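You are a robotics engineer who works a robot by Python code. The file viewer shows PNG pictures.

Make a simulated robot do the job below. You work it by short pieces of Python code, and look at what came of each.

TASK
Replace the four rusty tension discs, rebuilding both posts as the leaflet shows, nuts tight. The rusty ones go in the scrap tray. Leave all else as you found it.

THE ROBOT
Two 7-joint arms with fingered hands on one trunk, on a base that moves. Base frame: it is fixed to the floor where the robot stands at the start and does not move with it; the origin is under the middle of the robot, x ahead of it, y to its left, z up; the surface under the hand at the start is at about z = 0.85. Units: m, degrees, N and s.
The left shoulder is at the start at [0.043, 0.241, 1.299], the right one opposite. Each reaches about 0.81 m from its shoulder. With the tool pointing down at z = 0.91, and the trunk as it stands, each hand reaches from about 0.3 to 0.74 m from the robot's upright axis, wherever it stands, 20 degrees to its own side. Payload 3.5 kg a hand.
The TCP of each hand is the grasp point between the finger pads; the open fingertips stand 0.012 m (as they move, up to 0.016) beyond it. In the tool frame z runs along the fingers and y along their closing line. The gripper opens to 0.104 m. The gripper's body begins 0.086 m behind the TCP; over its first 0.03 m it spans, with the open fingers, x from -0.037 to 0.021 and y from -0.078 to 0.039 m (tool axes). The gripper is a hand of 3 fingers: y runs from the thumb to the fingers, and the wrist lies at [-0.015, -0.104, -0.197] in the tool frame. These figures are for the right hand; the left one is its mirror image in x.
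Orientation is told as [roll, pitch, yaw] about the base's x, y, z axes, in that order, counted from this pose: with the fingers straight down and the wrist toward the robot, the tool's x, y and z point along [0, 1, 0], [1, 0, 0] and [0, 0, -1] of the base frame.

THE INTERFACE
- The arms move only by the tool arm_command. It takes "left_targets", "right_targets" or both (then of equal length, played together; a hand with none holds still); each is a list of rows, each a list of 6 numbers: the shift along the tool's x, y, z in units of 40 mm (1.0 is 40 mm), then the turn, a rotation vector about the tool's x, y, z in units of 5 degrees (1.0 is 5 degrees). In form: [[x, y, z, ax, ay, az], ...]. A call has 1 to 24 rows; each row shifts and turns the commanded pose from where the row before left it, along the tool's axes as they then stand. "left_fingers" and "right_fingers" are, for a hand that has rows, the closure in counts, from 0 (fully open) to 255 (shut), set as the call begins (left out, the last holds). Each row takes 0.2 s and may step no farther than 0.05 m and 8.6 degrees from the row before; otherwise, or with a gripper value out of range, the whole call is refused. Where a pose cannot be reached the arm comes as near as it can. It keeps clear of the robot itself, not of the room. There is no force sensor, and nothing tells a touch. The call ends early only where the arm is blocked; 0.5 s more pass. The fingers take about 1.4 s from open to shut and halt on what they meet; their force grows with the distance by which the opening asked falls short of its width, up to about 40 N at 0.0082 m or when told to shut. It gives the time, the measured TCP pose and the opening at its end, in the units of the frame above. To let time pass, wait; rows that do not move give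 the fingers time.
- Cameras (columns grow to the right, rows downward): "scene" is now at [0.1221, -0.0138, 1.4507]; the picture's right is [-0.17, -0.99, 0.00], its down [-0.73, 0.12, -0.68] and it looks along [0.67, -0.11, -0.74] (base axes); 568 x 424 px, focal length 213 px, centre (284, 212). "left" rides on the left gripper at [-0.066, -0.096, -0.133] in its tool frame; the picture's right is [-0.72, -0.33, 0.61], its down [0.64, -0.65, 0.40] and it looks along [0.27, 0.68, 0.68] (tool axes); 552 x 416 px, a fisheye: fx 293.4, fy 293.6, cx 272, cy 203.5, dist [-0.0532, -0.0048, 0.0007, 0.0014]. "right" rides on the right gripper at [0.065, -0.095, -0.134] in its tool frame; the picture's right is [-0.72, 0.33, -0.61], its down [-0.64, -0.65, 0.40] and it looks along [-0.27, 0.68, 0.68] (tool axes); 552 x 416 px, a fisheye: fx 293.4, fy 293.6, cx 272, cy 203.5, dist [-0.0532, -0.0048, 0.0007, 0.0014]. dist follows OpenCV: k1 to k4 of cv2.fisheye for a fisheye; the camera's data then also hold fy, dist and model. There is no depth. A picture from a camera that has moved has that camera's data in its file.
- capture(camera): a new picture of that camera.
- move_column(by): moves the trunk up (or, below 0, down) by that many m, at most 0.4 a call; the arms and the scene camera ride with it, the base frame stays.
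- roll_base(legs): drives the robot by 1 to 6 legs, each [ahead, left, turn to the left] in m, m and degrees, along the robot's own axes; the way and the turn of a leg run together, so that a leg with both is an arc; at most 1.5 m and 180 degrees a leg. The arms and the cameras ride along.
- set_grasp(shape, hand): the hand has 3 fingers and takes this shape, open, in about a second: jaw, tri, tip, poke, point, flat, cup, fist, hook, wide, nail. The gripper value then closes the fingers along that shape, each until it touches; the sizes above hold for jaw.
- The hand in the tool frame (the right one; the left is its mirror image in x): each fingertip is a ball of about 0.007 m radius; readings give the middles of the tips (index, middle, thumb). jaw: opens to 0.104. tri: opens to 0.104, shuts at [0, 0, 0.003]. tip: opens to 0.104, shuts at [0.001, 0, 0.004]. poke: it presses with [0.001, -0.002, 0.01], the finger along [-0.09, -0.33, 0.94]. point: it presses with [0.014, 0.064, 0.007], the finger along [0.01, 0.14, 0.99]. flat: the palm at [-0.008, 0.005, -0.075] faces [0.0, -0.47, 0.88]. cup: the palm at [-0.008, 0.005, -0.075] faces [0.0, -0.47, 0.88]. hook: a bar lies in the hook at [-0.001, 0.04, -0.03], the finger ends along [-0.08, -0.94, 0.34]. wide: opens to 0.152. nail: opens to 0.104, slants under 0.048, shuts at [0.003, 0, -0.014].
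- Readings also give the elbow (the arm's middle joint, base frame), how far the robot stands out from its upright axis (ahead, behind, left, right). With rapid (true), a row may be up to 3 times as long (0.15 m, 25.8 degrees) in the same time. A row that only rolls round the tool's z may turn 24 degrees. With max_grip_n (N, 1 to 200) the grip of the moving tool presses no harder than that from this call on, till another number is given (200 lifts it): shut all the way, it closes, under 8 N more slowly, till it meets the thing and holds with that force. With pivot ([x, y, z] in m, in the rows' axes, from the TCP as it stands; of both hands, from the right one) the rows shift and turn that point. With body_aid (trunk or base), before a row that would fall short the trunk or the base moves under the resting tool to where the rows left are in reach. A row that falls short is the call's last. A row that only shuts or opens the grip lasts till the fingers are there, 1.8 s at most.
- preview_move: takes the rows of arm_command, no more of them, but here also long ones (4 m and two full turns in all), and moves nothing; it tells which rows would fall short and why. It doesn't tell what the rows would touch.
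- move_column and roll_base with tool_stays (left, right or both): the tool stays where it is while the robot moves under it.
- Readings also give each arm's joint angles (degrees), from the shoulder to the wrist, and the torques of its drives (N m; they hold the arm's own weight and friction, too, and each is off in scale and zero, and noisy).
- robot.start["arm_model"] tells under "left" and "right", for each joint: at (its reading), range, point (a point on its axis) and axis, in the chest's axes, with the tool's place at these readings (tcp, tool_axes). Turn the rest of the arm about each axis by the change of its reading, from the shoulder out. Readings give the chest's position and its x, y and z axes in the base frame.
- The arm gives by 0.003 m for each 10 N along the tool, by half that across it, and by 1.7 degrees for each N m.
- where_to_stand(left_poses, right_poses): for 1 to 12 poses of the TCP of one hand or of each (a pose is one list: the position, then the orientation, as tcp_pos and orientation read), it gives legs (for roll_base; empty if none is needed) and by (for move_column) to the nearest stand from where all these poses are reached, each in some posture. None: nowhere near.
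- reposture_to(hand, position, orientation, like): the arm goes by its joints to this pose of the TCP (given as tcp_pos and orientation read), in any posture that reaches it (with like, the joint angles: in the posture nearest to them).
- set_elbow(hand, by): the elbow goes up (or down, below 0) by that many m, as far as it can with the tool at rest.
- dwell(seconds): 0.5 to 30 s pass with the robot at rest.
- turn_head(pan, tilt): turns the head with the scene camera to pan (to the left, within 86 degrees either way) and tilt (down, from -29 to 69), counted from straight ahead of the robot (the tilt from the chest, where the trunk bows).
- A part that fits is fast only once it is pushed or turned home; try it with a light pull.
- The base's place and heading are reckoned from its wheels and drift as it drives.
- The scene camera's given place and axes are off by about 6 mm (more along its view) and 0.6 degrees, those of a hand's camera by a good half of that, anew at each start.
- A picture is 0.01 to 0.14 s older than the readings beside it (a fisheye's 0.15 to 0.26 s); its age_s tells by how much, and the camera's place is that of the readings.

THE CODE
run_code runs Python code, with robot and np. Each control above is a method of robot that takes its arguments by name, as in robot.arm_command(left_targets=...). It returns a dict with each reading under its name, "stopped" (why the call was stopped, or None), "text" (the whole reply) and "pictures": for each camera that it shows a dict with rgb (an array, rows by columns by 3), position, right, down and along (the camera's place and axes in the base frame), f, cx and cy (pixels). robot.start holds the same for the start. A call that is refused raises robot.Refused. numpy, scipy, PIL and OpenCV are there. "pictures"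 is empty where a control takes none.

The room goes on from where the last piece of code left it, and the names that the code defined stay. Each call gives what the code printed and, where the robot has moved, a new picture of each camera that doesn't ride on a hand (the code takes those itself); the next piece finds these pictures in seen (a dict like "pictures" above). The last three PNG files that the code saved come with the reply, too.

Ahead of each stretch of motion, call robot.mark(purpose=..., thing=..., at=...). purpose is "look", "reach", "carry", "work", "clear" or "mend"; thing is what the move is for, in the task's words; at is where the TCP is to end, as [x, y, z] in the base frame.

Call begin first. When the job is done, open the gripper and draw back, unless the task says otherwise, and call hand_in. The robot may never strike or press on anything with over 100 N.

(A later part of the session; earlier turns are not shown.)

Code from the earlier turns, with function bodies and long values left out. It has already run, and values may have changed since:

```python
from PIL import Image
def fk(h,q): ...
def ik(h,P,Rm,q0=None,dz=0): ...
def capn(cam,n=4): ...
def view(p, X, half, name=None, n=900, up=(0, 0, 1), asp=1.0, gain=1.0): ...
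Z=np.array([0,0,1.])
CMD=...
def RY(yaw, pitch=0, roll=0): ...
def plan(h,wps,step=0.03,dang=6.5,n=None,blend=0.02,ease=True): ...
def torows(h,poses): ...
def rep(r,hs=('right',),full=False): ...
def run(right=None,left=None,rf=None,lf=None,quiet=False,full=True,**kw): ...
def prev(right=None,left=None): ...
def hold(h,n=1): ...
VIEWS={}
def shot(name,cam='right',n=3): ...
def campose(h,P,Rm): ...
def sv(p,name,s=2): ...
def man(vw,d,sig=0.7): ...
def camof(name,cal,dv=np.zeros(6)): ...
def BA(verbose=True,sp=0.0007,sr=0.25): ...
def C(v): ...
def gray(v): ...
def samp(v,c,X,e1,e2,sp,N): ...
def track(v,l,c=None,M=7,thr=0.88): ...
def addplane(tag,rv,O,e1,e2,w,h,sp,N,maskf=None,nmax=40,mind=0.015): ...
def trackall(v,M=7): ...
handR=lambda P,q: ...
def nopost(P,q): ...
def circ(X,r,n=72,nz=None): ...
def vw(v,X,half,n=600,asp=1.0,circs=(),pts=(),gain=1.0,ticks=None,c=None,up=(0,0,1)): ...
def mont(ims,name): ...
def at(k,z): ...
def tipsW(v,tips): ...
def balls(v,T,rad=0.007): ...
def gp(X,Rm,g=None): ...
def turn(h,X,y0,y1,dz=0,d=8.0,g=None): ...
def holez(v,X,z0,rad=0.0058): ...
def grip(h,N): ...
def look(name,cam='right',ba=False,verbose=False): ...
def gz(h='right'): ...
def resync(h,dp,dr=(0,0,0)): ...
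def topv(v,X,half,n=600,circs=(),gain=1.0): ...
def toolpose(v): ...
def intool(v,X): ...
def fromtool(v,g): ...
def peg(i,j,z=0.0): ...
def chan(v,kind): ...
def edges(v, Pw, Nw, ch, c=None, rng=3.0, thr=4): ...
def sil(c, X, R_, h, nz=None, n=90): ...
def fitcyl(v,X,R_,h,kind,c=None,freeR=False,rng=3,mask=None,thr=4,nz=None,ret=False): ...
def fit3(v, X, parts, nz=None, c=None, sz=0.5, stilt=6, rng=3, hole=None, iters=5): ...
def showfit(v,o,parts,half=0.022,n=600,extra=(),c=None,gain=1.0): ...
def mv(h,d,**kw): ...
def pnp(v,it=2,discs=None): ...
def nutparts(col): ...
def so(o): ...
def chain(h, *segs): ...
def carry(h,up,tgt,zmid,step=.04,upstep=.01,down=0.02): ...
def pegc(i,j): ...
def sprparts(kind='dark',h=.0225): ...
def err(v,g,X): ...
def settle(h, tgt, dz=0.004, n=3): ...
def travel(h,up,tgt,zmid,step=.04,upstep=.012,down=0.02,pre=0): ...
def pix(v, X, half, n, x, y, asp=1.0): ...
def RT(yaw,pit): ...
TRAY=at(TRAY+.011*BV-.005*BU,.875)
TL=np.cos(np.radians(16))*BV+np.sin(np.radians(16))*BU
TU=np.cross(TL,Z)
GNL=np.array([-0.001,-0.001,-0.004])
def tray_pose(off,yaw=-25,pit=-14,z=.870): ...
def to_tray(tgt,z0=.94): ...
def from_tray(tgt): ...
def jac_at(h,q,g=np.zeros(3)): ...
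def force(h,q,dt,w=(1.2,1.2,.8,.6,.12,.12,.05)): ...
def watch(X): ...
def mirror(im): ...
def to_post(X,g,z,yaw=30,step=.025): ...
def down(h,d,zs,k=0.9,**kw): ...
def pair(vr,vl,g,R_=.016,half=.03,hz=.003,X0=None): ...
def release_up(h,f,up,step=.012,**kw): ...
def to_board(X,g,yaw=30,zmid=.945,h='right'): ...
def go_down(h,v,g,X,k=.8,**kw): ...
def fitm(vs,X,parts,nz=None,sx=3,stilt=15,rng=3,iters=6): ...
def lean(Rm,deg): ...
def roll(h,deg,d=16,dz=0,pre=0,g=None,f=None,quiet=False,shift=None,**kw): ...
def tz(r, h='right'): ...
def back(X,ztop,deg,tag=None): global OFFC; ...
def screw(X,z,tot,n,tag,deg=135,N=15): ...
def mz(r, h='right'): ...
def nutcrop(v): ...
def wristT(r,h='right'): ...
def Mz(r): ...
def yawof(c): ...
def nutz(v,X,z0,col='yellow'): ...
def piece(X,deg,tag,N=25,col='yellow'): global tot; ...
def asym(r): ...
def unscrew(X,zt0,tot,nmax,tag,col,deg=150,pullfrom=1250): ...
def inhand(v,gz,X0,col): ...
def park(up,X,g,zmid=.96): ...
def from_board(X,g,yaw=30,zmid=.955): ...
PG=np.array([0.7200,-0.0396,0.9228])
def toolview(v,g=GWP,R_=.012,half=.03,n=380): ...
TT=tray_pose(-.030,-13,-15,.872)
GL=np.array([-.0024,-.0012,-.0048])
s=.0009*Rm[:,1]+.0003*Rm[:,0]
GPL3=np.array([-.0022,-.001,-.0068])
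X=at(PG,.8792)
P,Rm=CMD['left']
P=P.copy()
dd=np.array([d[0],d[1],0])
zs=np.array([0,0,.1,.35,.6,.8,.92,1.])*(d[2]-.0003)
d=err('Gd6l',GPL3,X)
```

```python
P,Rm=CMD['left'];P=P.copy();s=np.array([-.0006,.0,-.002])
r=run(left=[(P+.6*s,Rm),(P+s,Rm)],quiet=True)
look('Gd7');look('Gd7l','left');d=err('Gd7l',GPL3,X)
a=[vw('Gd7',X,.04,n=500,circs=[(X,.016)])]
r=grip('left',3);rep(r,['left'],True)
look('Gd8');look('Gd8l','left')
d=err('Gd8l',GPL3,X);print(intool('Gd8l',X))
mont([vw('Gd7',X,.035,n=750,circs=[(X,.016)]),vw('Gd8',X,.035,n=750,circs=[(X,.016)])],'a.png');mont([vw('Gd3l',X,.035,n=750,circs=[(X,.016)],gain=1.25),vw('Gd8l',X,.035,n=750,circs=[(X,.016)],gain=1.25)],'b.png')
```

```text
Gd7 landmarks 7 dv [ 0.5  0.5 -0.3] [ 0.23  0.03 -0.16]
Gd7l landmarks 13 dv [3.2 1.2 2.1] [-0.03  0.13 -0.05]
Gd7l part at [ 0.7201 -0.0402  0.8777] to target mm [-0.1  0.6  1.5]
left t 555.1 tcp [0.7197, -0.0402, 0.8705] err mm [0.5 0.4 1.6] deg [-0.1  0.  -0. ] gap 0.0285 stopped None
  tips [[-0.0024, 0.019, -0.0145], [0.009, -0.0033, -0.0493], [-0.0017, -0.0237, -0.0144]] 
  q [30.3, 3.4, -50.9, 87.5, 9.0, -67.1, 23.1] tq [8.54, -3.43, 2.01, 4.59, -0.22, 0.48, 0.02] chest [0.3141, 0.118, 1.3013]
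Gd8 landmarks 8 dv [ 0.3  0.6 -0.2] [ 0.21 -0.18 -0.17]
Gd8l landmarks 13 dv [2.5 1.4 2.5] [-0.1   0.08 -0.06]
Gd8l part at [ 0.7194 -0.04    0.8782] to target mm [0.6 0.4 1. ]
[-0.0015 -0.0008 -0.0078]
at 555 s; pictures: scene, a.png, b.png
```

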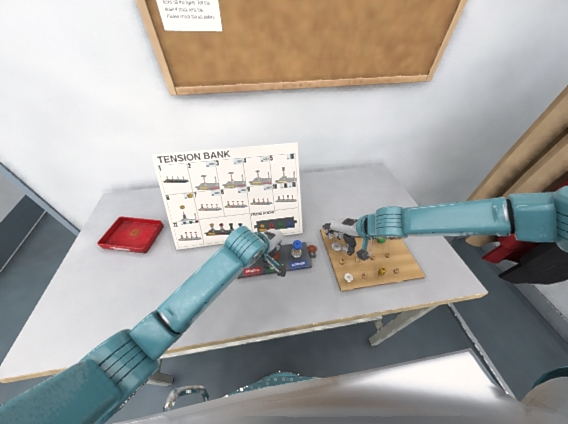

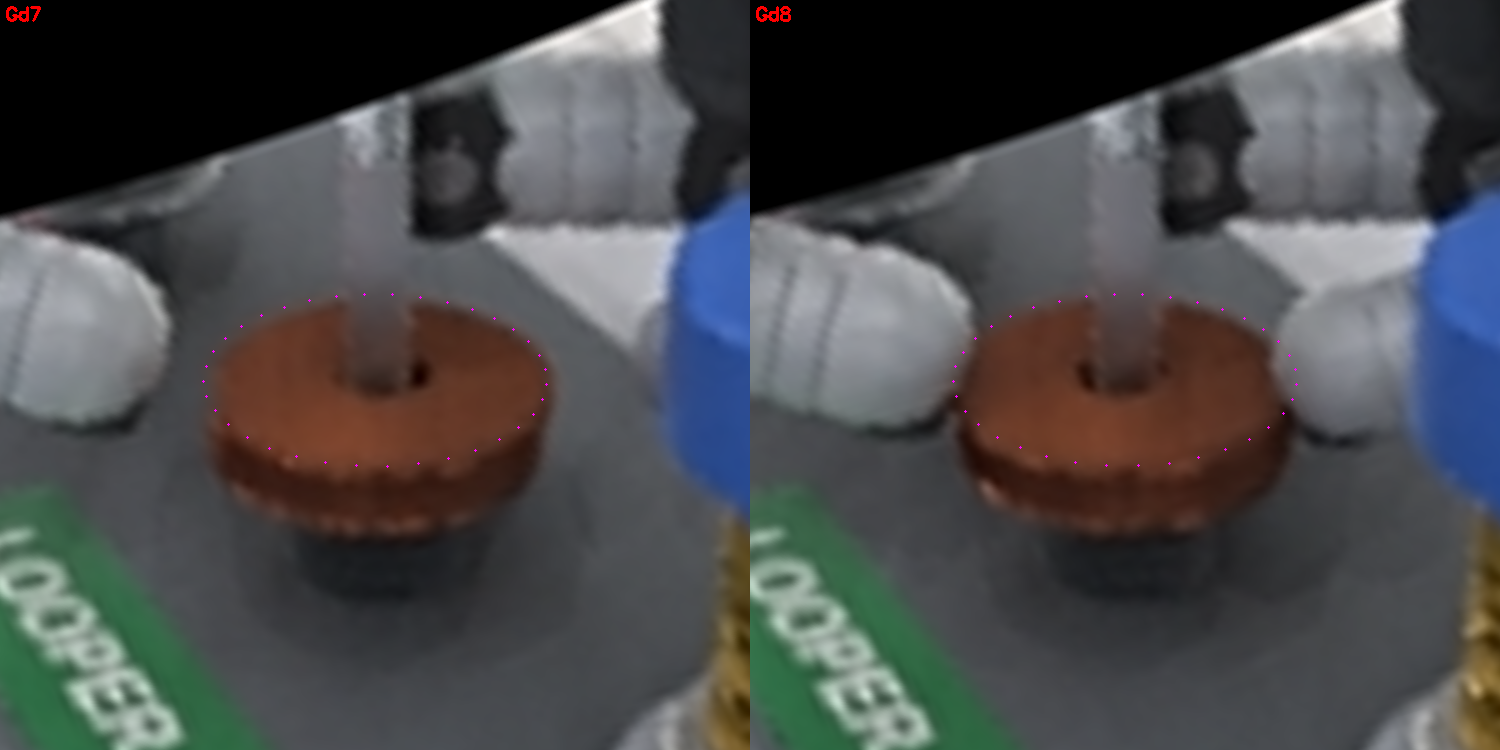

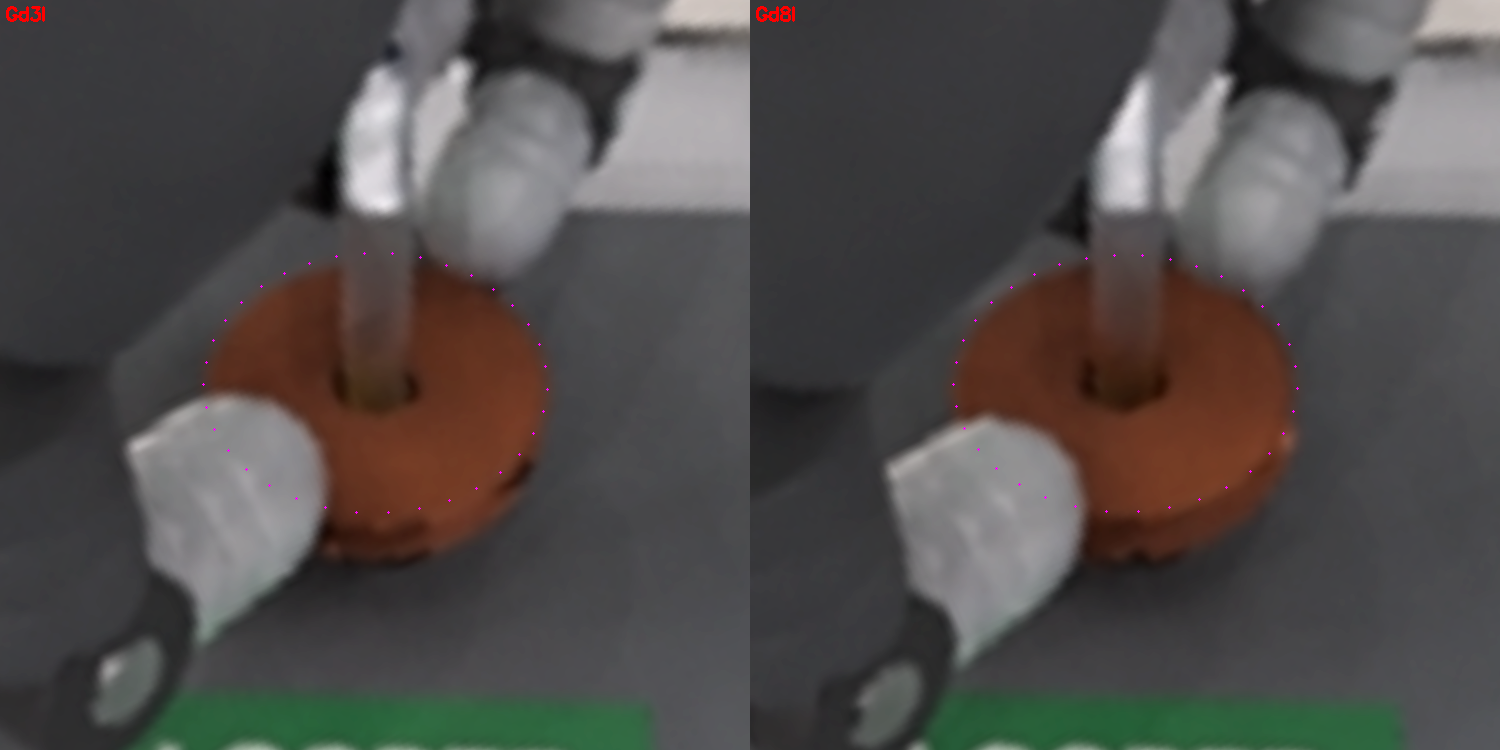

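```python
robot.mark(purpose='carry',thing='upper rusty disc of the green post',at=[float(x) for x in TT[0]])
P,Rm=CMD['left'];P=P.copy();s=np.array([.0008,0.0002,0])
r=run(left=[(P+.5*s+.002*Z,Rm),(P+s+.005*Z,Rm),(P+s+.008*Z,Rm),(P+s+.011*Z,Rm),(P+s+.011*Z,Rm)],max_grip_n=3)
look('Gd9');look('Gd9l','left')
X=fromtool('Gd9l',GL);print(X,intool('Gd9l',at(PG,X[2])))
mont([vw('Gd9',X,.035,n=750,circs=[(X,.016)]),vw('Gd9l',X,.035,n=750,circs=[(X,.016)],gain=1.25)],'a.png')
```

```text
left t 556.3 tcp [0.7204, -0.0404, 0.8803] err mm [0.4 0.  0.4] deg [-0.1  0.1  0. ] gap 0.0237 stopped None
  tips [[-0.0023, 0.0177, -0.0128], [0.0092, -0.0032, -0.0529], [-0.0021, -0.0214, -0.0141]] 
  q [30.9, 3.3, -50.5, 88.6, 9.5, -68.8, 22.9] tq [10.19, -3.54, 2.8, 5.38, -0.53, 0.7, -0.01] chest [0.3139, 0.1181, 1.3013]
Gd9 landmarks 9 dv [ 0.3  0.6 -0.2] [ 0.19 -0.2  -0.17]
Gd9l landmarks 15 dv [ 2.4  1.1 -0.5] [ 0.03  0.14 -0.  ]
[ 0.7198 -0.0401  0.8842] [-0.0019 -0.0015 -0.0048]
at 556 s; pictures: scene, a.png
```

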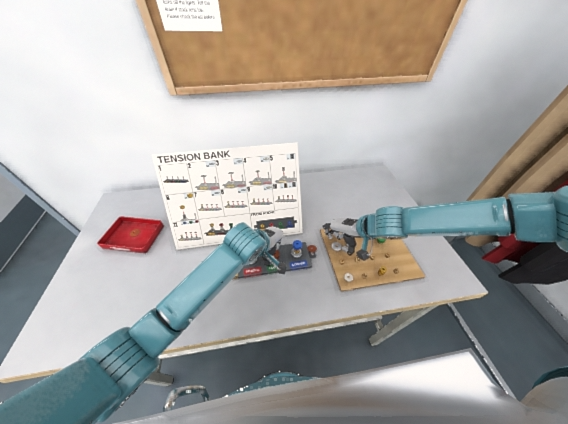

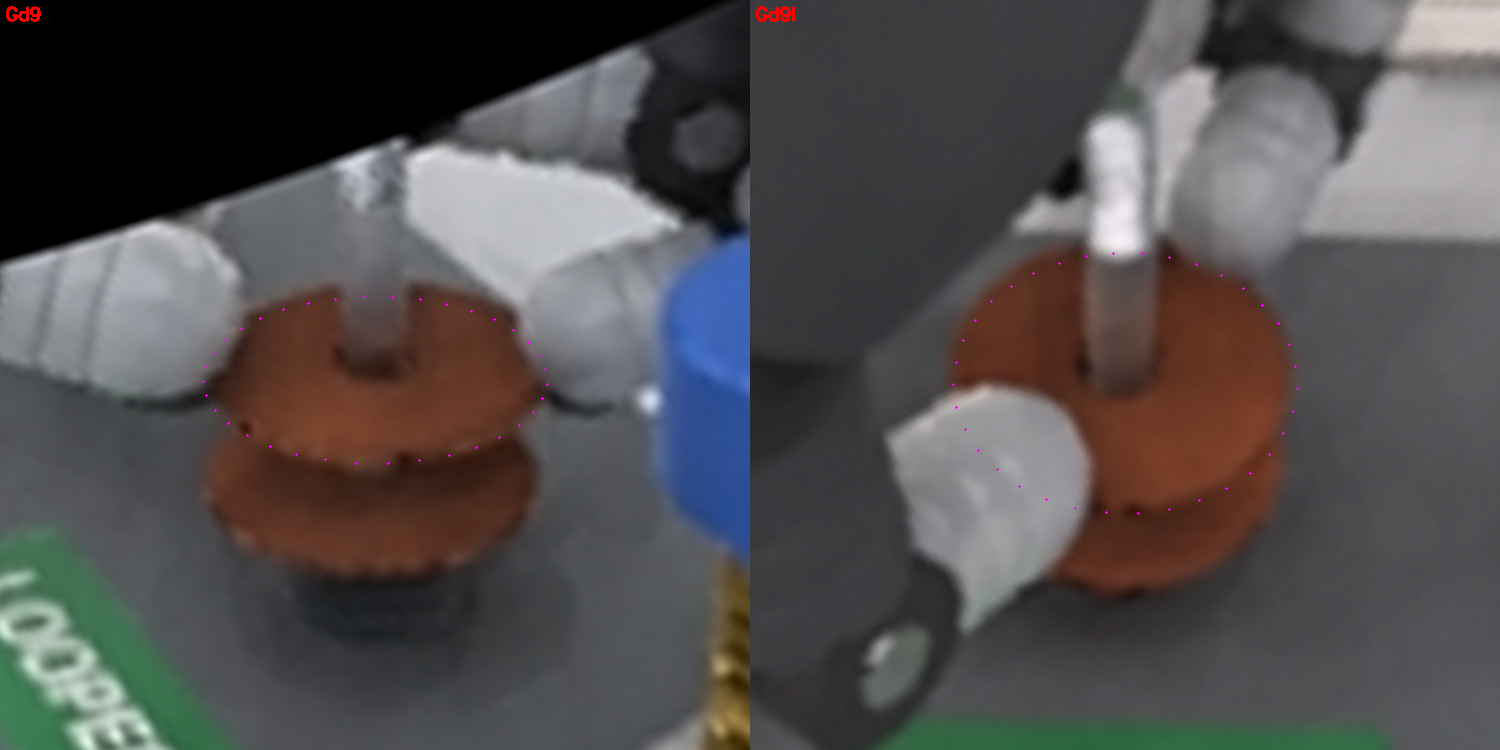

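```python
print(TRAY,TL,TU,TT)
pl=chain('left',lambda:mv('left',.043*Z,step=.0075,ease=False),lambda:to_tray(TT))
print(len(pl));
for i in range(0,len(pl),3): print(pl[i][0].round(3))
sv(VIEWS['Lt3'],'a.png',2);sv(VIEWS['Lt4'],'b.png',2)
```

```text
[1.0073 0.3595 0.875 ] [0.5248 0.8512 0.    ] [ 0.8512 -0.5248  0.    ] (array([1.0006, 0.3297, 0.8684]), array([[ 0.4848,  0.8448,  0.2264],
       [ 0.8746, -0.4683, -0.1255],
       [ 0.    ,  0.2588, -0.9659]]))
29
[ 0.72  -0.04   0.887]
[ 0.72  -0.04   0.909]
[ 0.721 -0.036  0.932]
[0.739 0.019 0.964]
[0.767 0.1   0.961]
[0.794 0.18  0.958]
[0.827 0.257 0.953]
[0.884 0.318 0.942]
[0.951 0.344 0.924]
[0.999 0.33  0.878]
at 556 s; pictures: a.png, b.png
```

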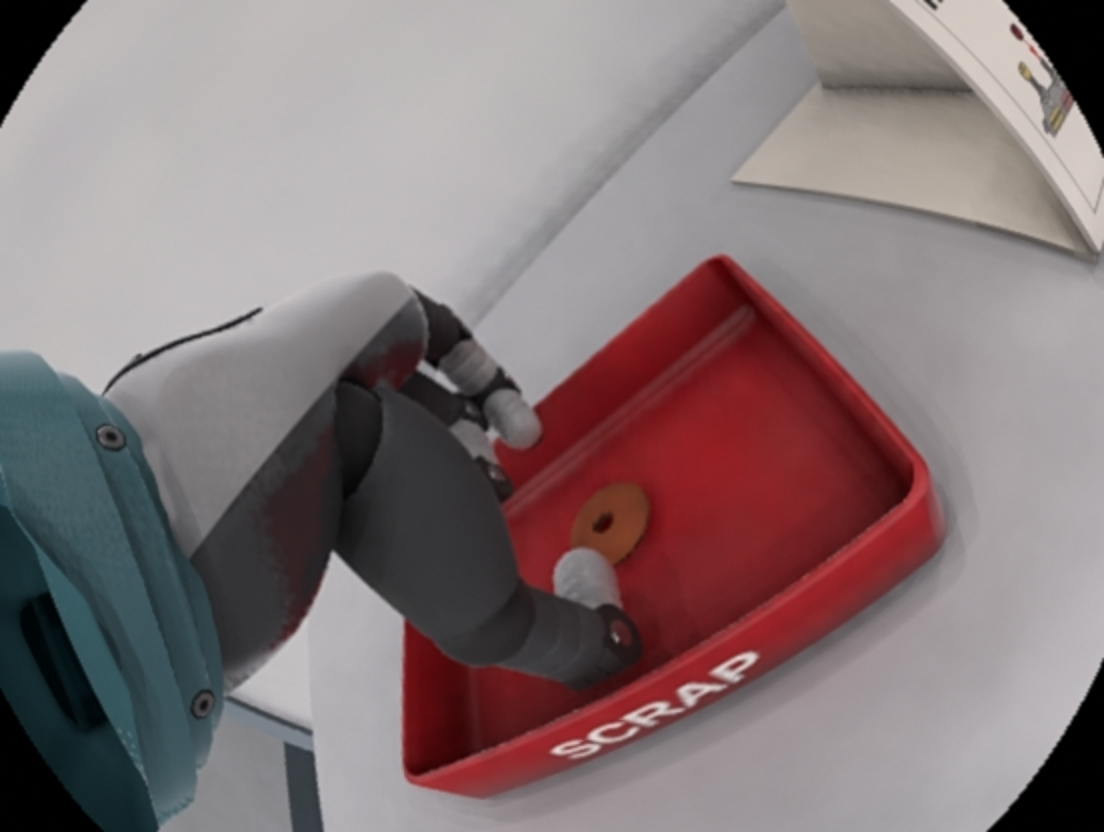

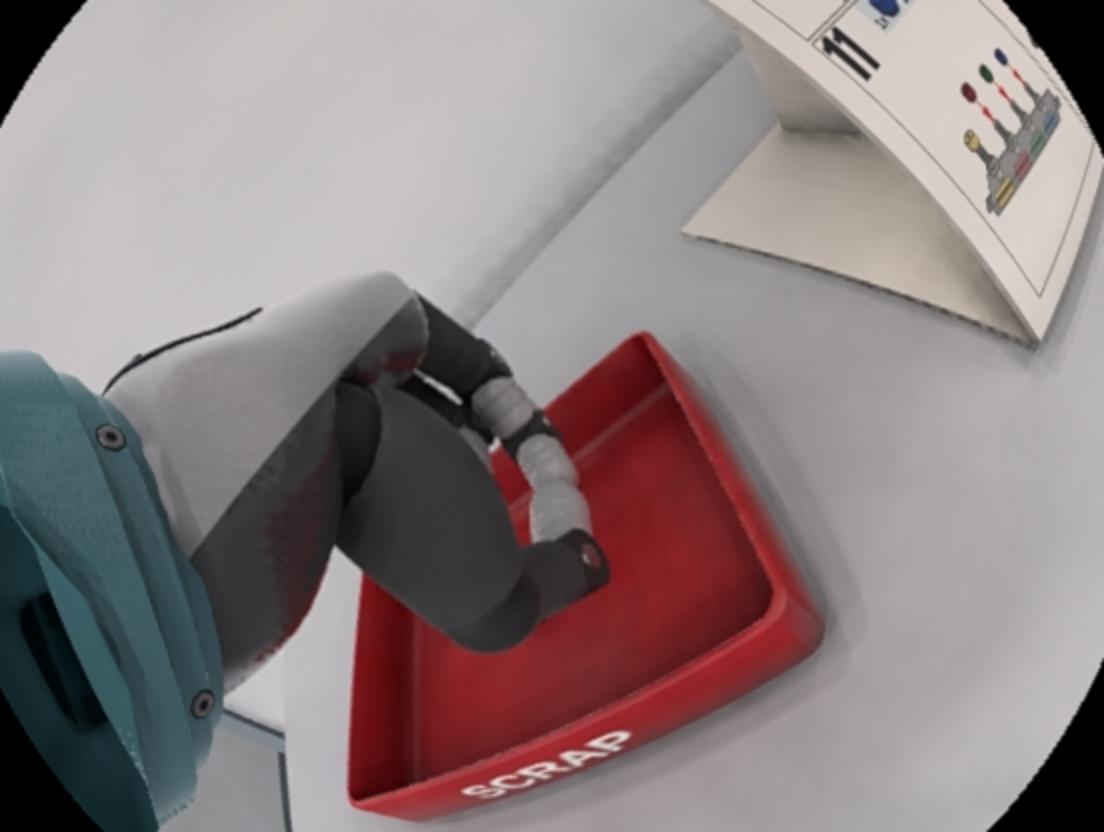

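```python
r=run(left=mv('left',.045*Z,step=.0075,ease=False),max_grip_n=3)
shot('Gd10l','left',2)
if .0215<r['left_finger_gap']<.0255:
    r=run(left=to_tray(TT),max_grip_n=3)
    shot('Gd11l','left',3);mont([VIEWS['Gd10l']['rgb'],VIEWS['Gd11l']['rgb']],'a.png')
else: sv(VIEWS['Gd10l'],'a.png')
```

```text
left t 558.1 tcp [0.7222, -0.0408, 0.9243] err mm [ 2.2 -0.4 -0.6] deg [-0.2  0.1 -0. ] gap 0.0238 stopped None
  tips [[-0.0023, 0.0177, -0.0128], [0.0092, -0.0032, -0.0529], [-0.0021, -0.0214, -0.0141]] 
  q [34.0, 3.7, -49.9, 94.7, 12.0, -76.5, 23.7] tq [9.95, -2.76, 2.96, 4.96, -0.17, 0.4, -0.04] chest [0.3137, 0.118, 1.3018]
left t 563.0 tcp [1.0025, 0.3275, 0.8676] err mm [ 1.9 -2.2 -0.8] deg [-0.2  0.  -0.3] gap 0.0244 stopped None
  tips [[-0.0024, 0.0188, -0.0138], [0.0092, -0.0032, -0.0529], [-0.0035, -0.0217, -0.0138]] 
  q [39.5, 31.7, -22.1, 48.0, 68.6, -33.1, -38.5] tq [11.58, 5.71, 2.85, 4.45, 0.15, 0.57, 0.12] chest [0.3141, 0.118, 1.3014]
at 563 s; pictures: scene, a.png
```

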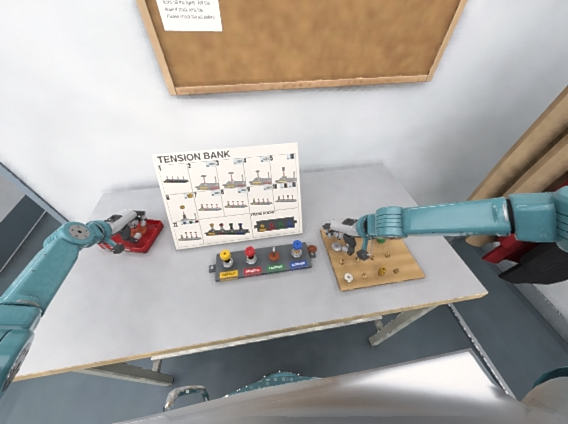

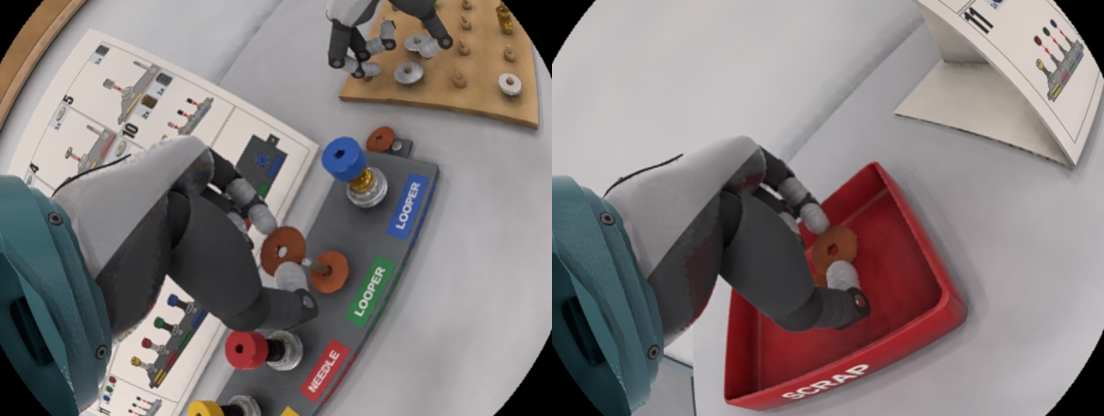

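```python
XL=at(PG,.8728);GPL3=np.array([-.002,-.001,-.007])
tL=gp(XL+.014*Z+np.array([-.0024,-.001,0]),RY(-30),GPL3)
robot.mark(purpose='clear',thing='upper rusty disc of the green post',at=[float(x) for x in CMD['left'][0]])
r=run(left=hold('left',1),lf=150,max_grip_n=20,quiet=True)
shot('Gd12l','left',3)
robot.mark(purpose='reach',thing='lower rusty disc of the green post',at=[float(x) for x in gp(XL,RY(-30),GPL3)[0]])
pl=from_tray(tL);print(len(pl))
r=run(left=pl)
look('Ge1');look('Ge1l','left')
d=err('Ge1l',GPL3,XL)
mont([vw('Ge1',XL,.04,n=750,circs=[(XL,.016)]),vw('Ge1l',XL,.04,n=750,circs=[(XL,.016)],gain=1.25)],'a.png');sv(VIEWS['Gd12l'],'b.png')
```

```text
25
left t 570.0 tcp [0.72, -0.0388, 0.8792] err mm [ 0.3  1.1 -0.6] deg [ 0.1 -0.1  0.2] gap 0.0433 stopped None
  tips [[-0.0003, 0.028, -0.0139], [0.0095, -0.0045, -0.0485], [-0.0022, -0.0298, -0.0154]] 
  q [32.4, 4.6, -53.2, 89.0, 10.2, -68.9, 25.6] tq [8.81, -3.38, 2.58, 4.85, -0.31, 0.54, 0.04] chest [0.3141, 0.118, 1.3013]
Ge1 landmarks 8 dv [ 0.5  0.6 -0.3] [ 0.22  0.05 -0.16]
Ge1l landmarks 17 dv [2.  1.5 2. ] [ 0.32 -0.12  0.14]
Ge1l part at [ 0.7196 -0.0392  0.8888] to target mm [  0.4  -0.4 -16. ]
at 570 s; pictures: scene, a.png, b.png
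```

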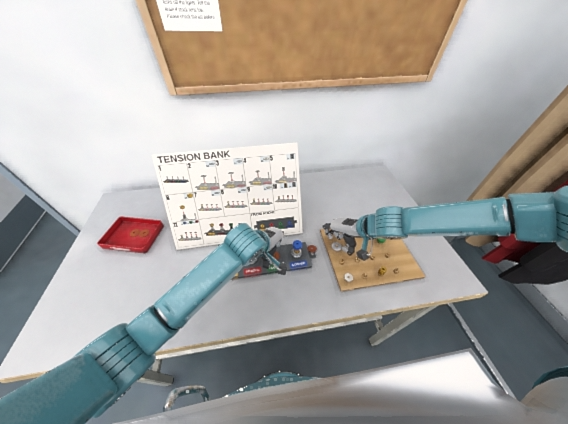

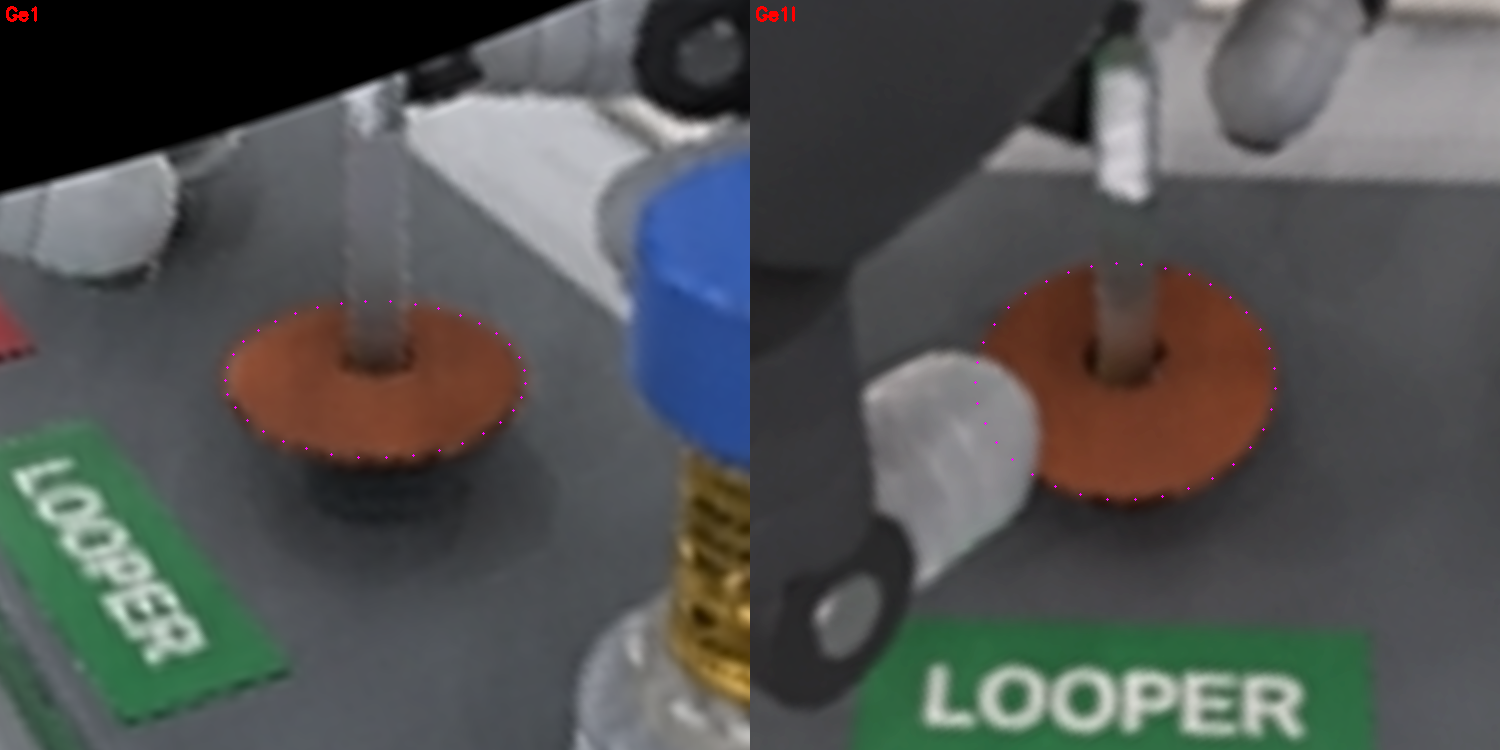

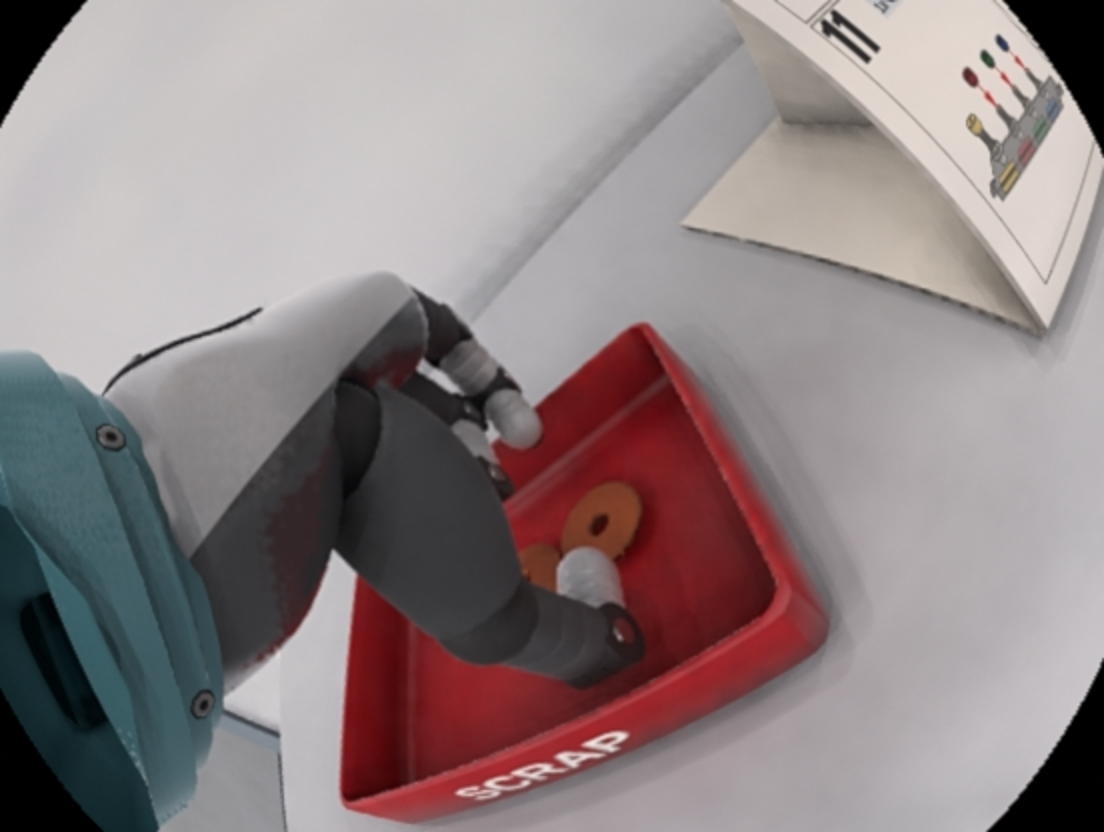

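```python
r=go_down('left','Ge1l',GPL3,XL+np.array([-.0006,0,0]),k=1.0)
look('Ge2');look('Ge2l','left')
d=err('Ge2l',GPL3,XL)
mont([vw('Ge2',XL,.035,n=750,circs=[(XL,.016)]),vw('Ge2l',XL,.035,n=750,circs=[(XL,.016)],gain=1.25)],'a.png')
```

```text
Ge1l part at [ 0.7196 -0.0392  0.8888] to target mm [ -0.2  -0.4 -16. ]
left t 571.3 tcp [0.7203, -0.0396, 0.8628] err mm [ 0.8  0.7 -1. ] deg [ 0.1 -0.2  0.2] gap 0.0433 stopped None
  tips [[-0.0003, 0.028, -0.0139], [0.0095, -0.0045, -0.0485], [-0.0022, -0.0298, -0.0154]] 
  q [31.5, 4.4, -53.6, 86.2, 9.4, -65.7, 25.6] tq [8.65, -3.62, 2.49, 5.06, -0.34, 0.54, 0.03] chest [0.3141, 0.1181, 1.3013]
Ge2 landmarks 8 dv [ 0.4  0.5 -0.3] [ 0.2  -0.19 -0.17]
Ge2l landmarks 13 dv [2.1 1.4 1.5] [ 0.25 -0.13  0.08]
Ge2l part at [ 0.7195 -0.0396  0.8723] to target mm [0.5 0.  0.5]
at 571 s; pictures: scene, a.png
```

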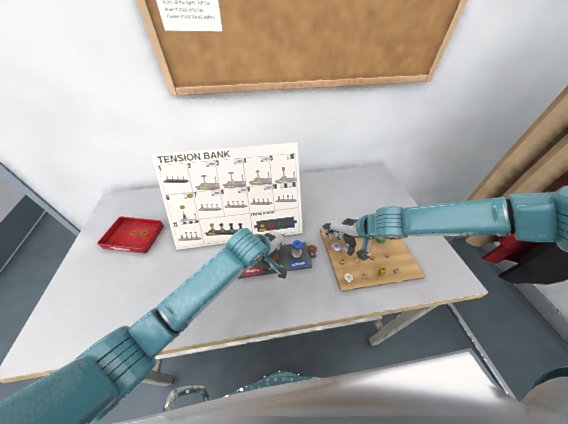

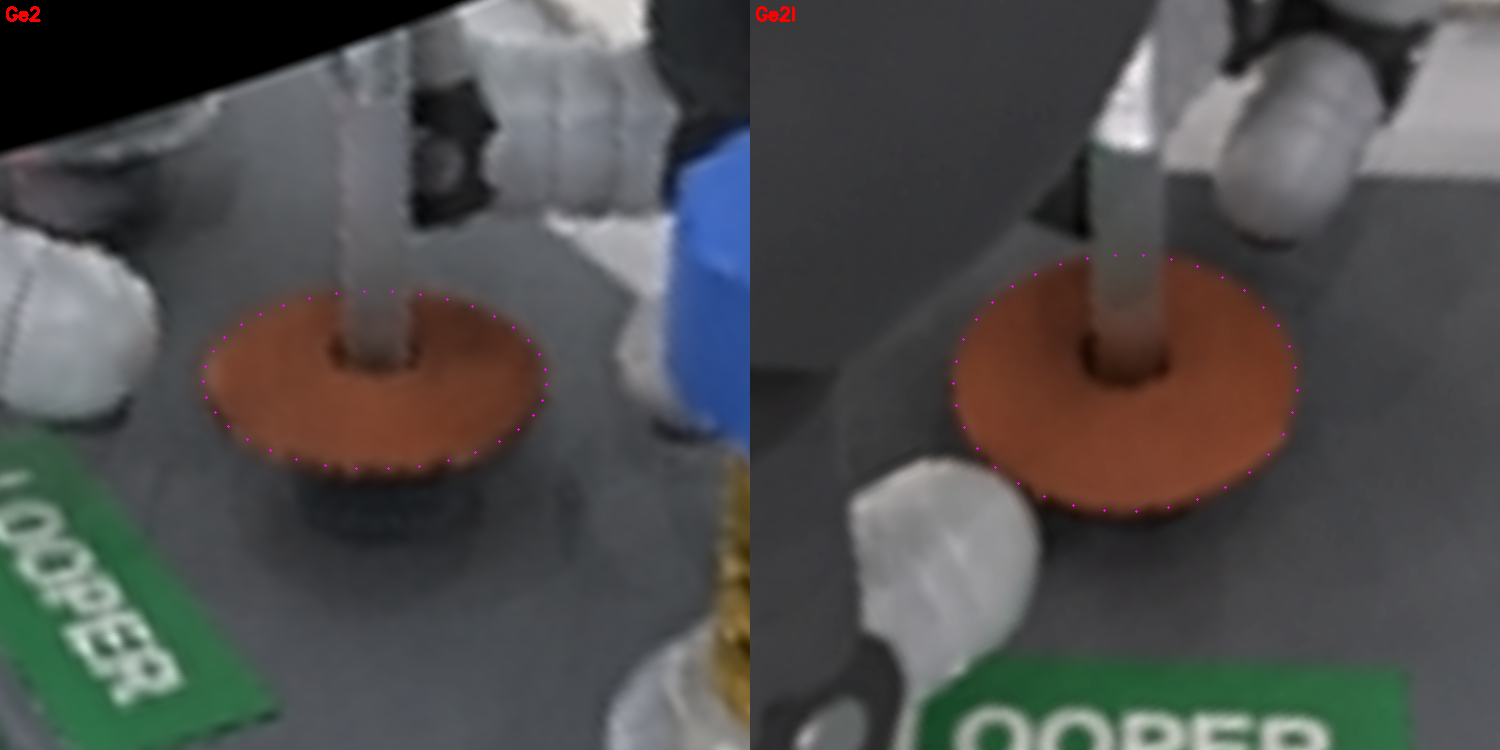

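```python
r=grip('left',3);rep(r,['left'],True)
shot('Ge3');pnp('Ge3')
TT=tray_pose(-.012,-13,-15,.873)
robot.mark(purpose='carry',thing='lower rusty disc of the green post',at=[float(x) for x in TT[0]])
P,Rm=CMD['left'];P=P.copy();s=np.array([.0007,0.0001,0])
r=run(left=[(P+.5*s+.002*Z,Rm),(P+s+.005*Z,Rm),(P+s+.008*Z,Rm),(P+s+.011*Z,Rm),(P+s+.011*Z,Rm)],max_grip_n=3)
look('Ge4');look('Ge4l','left')
X=fromtool('Ge4l',GL);print(X,intool('Ge4l',at(PG,X[2])))
mont([vw('Ge4',X,.035,n=750,circs=[(X,.016)]),vw('Ge4l',X,.035,n=750,circs=[(X,.016)],gain=1.25)],'a.png');mont([vw('Ge3',XL,.035,n=750,circs=[(XL,.016)])],'b.png')
```

```text
left t 572.7 tcp [0.7202, -0.0396, 0.863] err mm [ 0.7  0.7 -0.8] deg [ 0.1 -0.2  0.2] gap 0.0268 stopped None
  tips [[-0.002, 0.0191, -0.014], [0.0093, -0.0033, -0.0514], [-0.0018, -0.0229, -0.0141]] 
  q [31.5, 4.3, -53.6, 86.3, 9.4, -65.8, 25.6] tq [8.6, -2.75, 2.54, 4.95, -0.23, 0.41, 0.0] chest [0.314, 0.1181, 1.3014]
left t 573.8 tcp [0.7213, -0.0416, 0.8758] err mm [ 1.1 -1.4  1. ] deg [ 0.1 -0.2  0.2] gap 0.0258 stopped None
  tips [[-0.002, 0.0191, -0.014], [0.0088, -0.0024, -0.0514], [-0.0018, -0.0229, -0.0141]] 
  q [32.2, 4.5, -53.1, 88.1, 10.0, -68.0, 25.4] tq [9.47, -2.84, 2.8, 5.03, -0.34, 0.27, 0.0] chest [0.3141, 0.1179, 1.3013]
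Ge4 landmarks 8 dv [ 0.4  0.5 -0.3] [ 0.21 -0.18 -0.17]
Ge4l landmarks 15 dv [2.4 1.2 0.1] [ 0.32 -0.15  0.15]
[ 0.72   -0.0399  0.8797] [-0.0022 -0.0014 -0.0048]
at 574 s; pictures: scene, a.png, b.png
```

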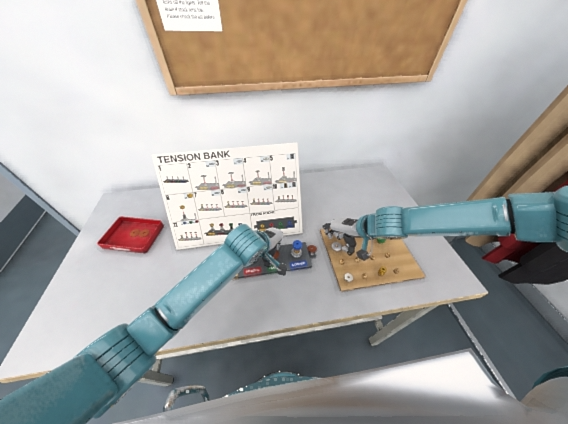

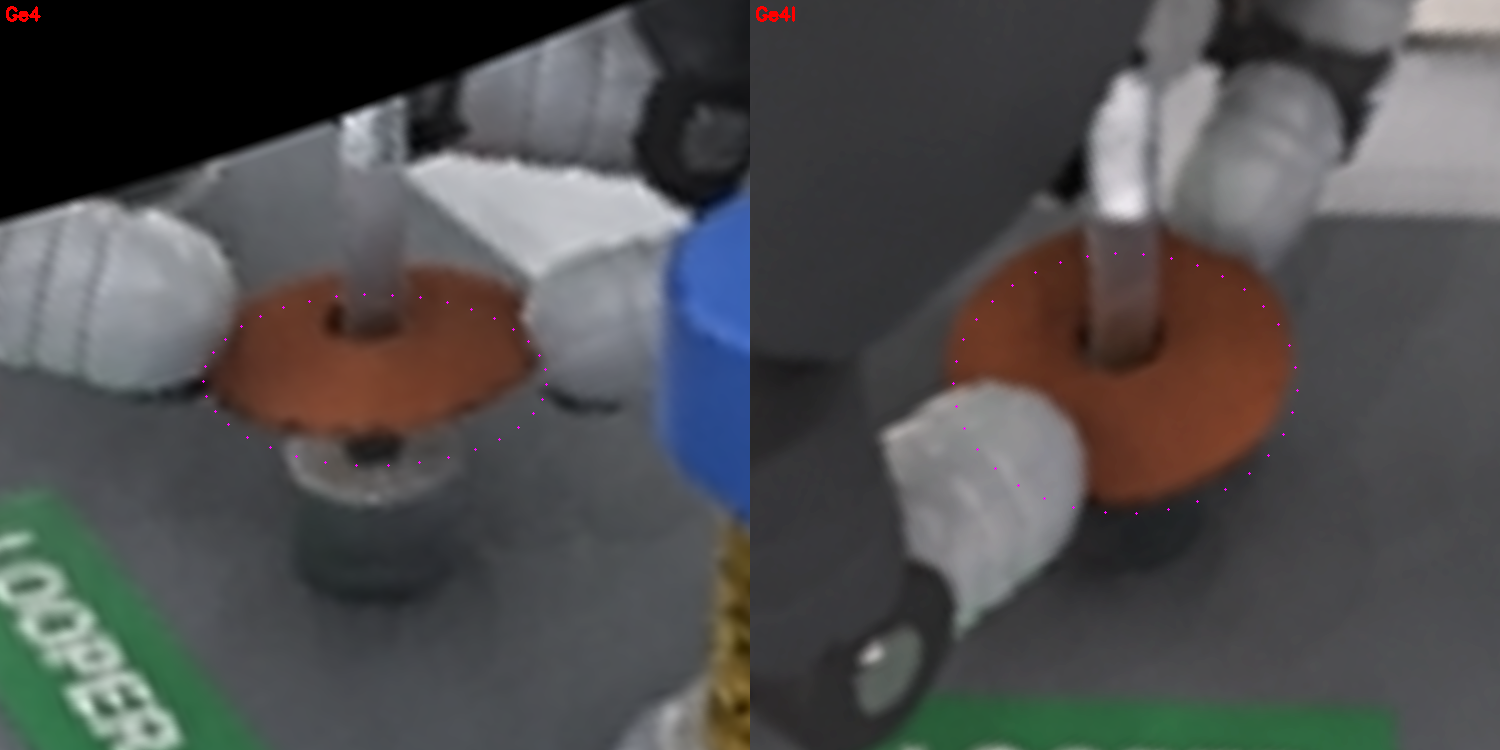

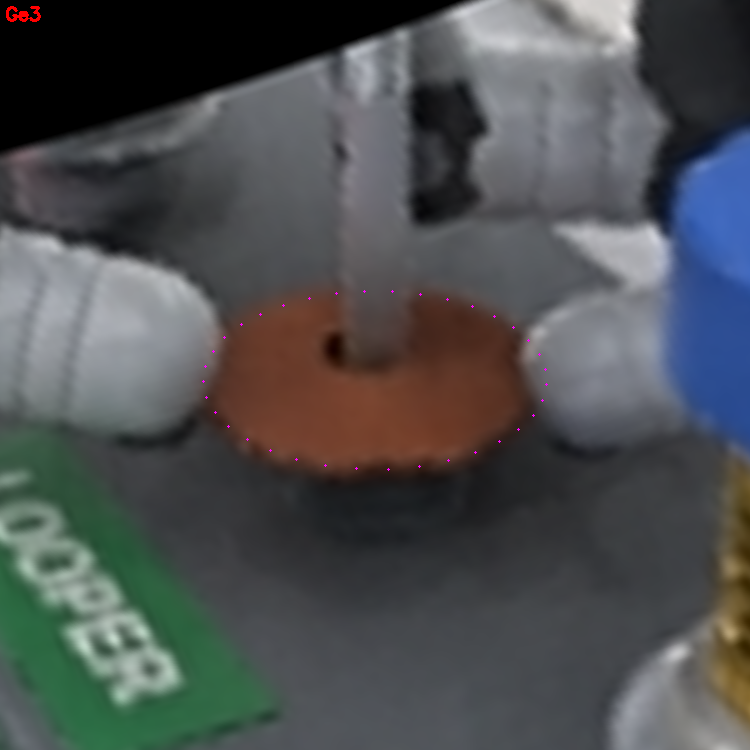

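```python
r=robot.dwell(seconds=1.5);print(r['left_finger_gap'],r['left_fingertips'])
look('Ge5');look('Ge5l','left')
mont([vw('Ge5',X,.035,n=750,circs=[(X,.016)]),vw('Ge5l',X,.035,n=750,circs=[(X,.016)],gain=1.25)],'a.png')
def toolviewL(v,g=GL,R_=.016,half=.03,n=380):
    P,Rm=toolpose(v);X=P+Rm@g
    return vw(v,X,half,n=n,circs=[(X,R_,-Rm[:,2])],up=tuple(-Rm[:,2]),gain=1.3)
a=[toolviewL(v) for v in ['Lm6','Ld6','Ld7','Gd4l']];b=[toolviewL(v) for v in ['Gd9l','Gd10l','Ge4l','Ge5l']]
Image.fromarray(np.vstack([np.hstack(a),np.hstack(b)])).save('b.png')
```

```text
0.0258 [[-0.002, 0.0191, -0.014], [0.0088, -0.0024, -0.0514], [-0.0018, -0.0229, -0.0141]]
Ge5 landmarks 8 dv [ 0.4  0.5 -0.3] [ 0.2  -0.19 -0.16]
Ge5l landmarks 15 dv [2.3 1.2 1.5] [ 0.35 -0.13  0.16]
at 575 s; pictures: scene, a.png, b.png
```

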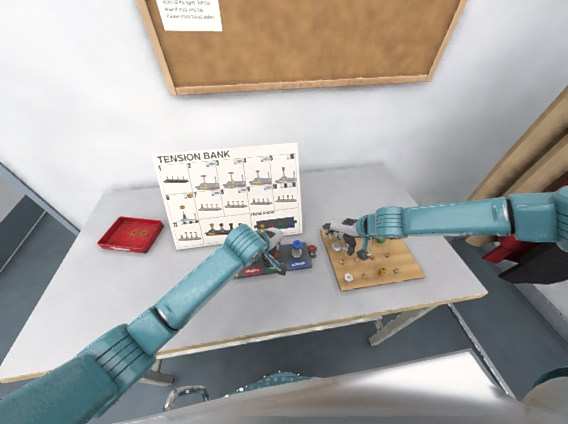

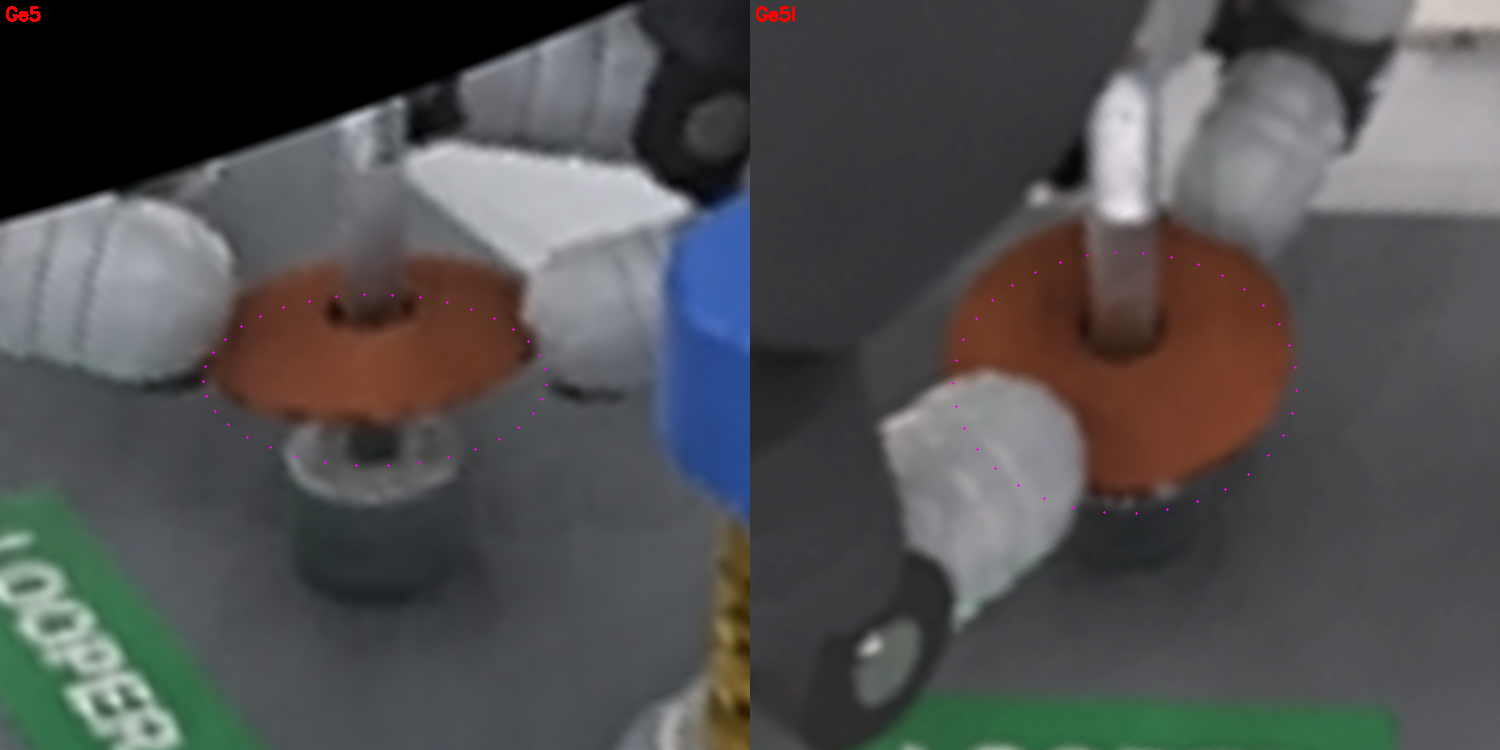

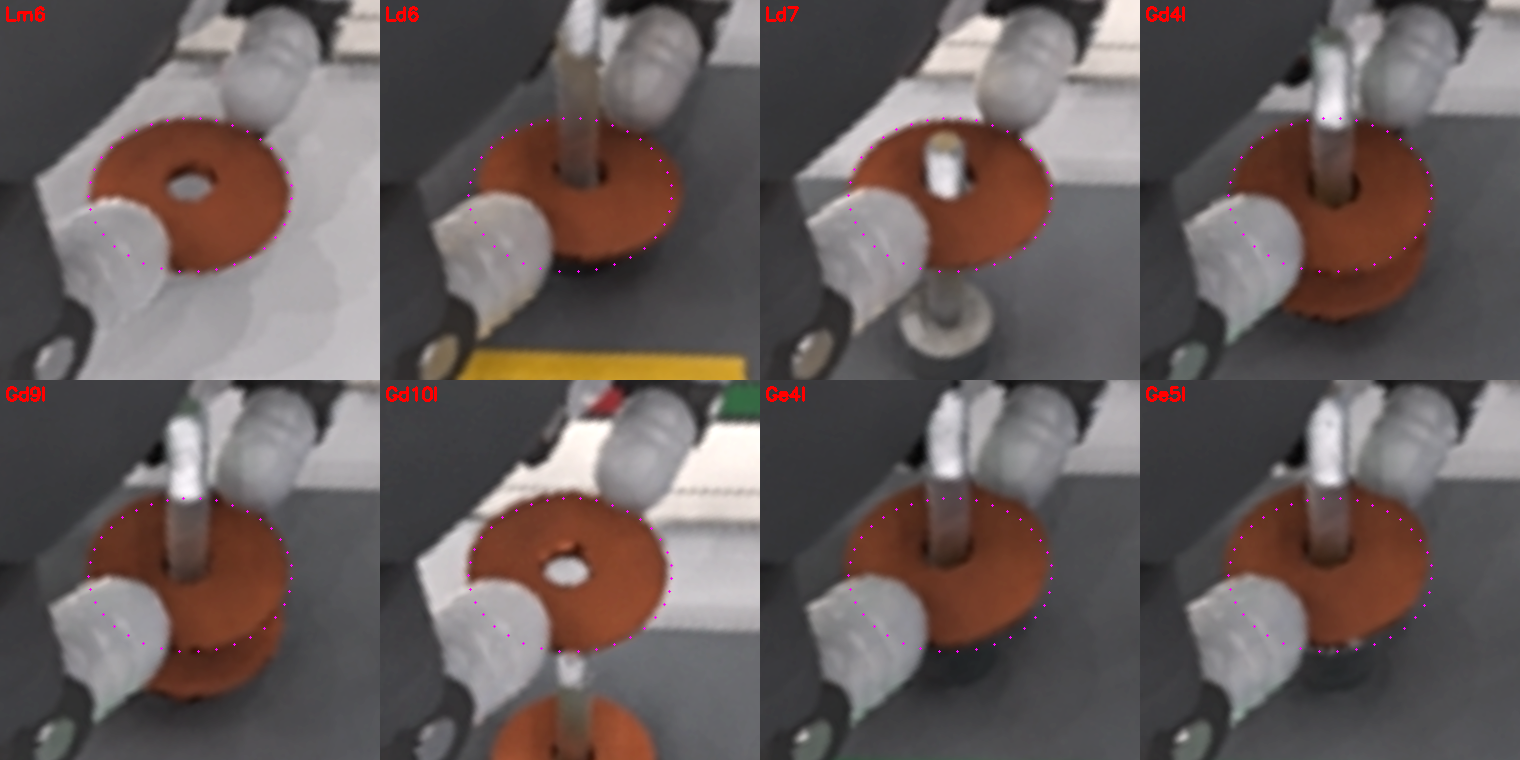

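```python
r=run(left=mv('left',.047*Z,step=.0075,ease=False),max_grip_n=3)
look('Ge6l','left')
ok=.0215<r['left_finger_gap']<.027
mont([toolviewL('Ge5l',n=600),toolviewL('Ge6l',n=600)],'a.png')
```

```text
left t 577.2 tcp [0.7204, -0.0387, 0.9221] err mm [0.2 1.5 0.3] deg [ 0.1 -0.2  0.2] gap 0.0259 stopped None
  tips [[-0.002, 0.0191, -0.014], [0.0088, -0.0024, -0.0514], [-0.0018, -0.0219, -0.015]] 
  q [35.3, 5.0, -52.5, 94.6, 12.6, -75.9, 26.2] tq [9.8, -3.12, 2.91, 4.88, -0.23, 0.39, -0.03] chest [0.3146, 0.1182, 1.3013]
Ge6l landmarks 23 dv [ 2.2  1.8 -0.3] [ 0.33 -0.15  0.17]
at 577 s; pictures: scene, a.png
```

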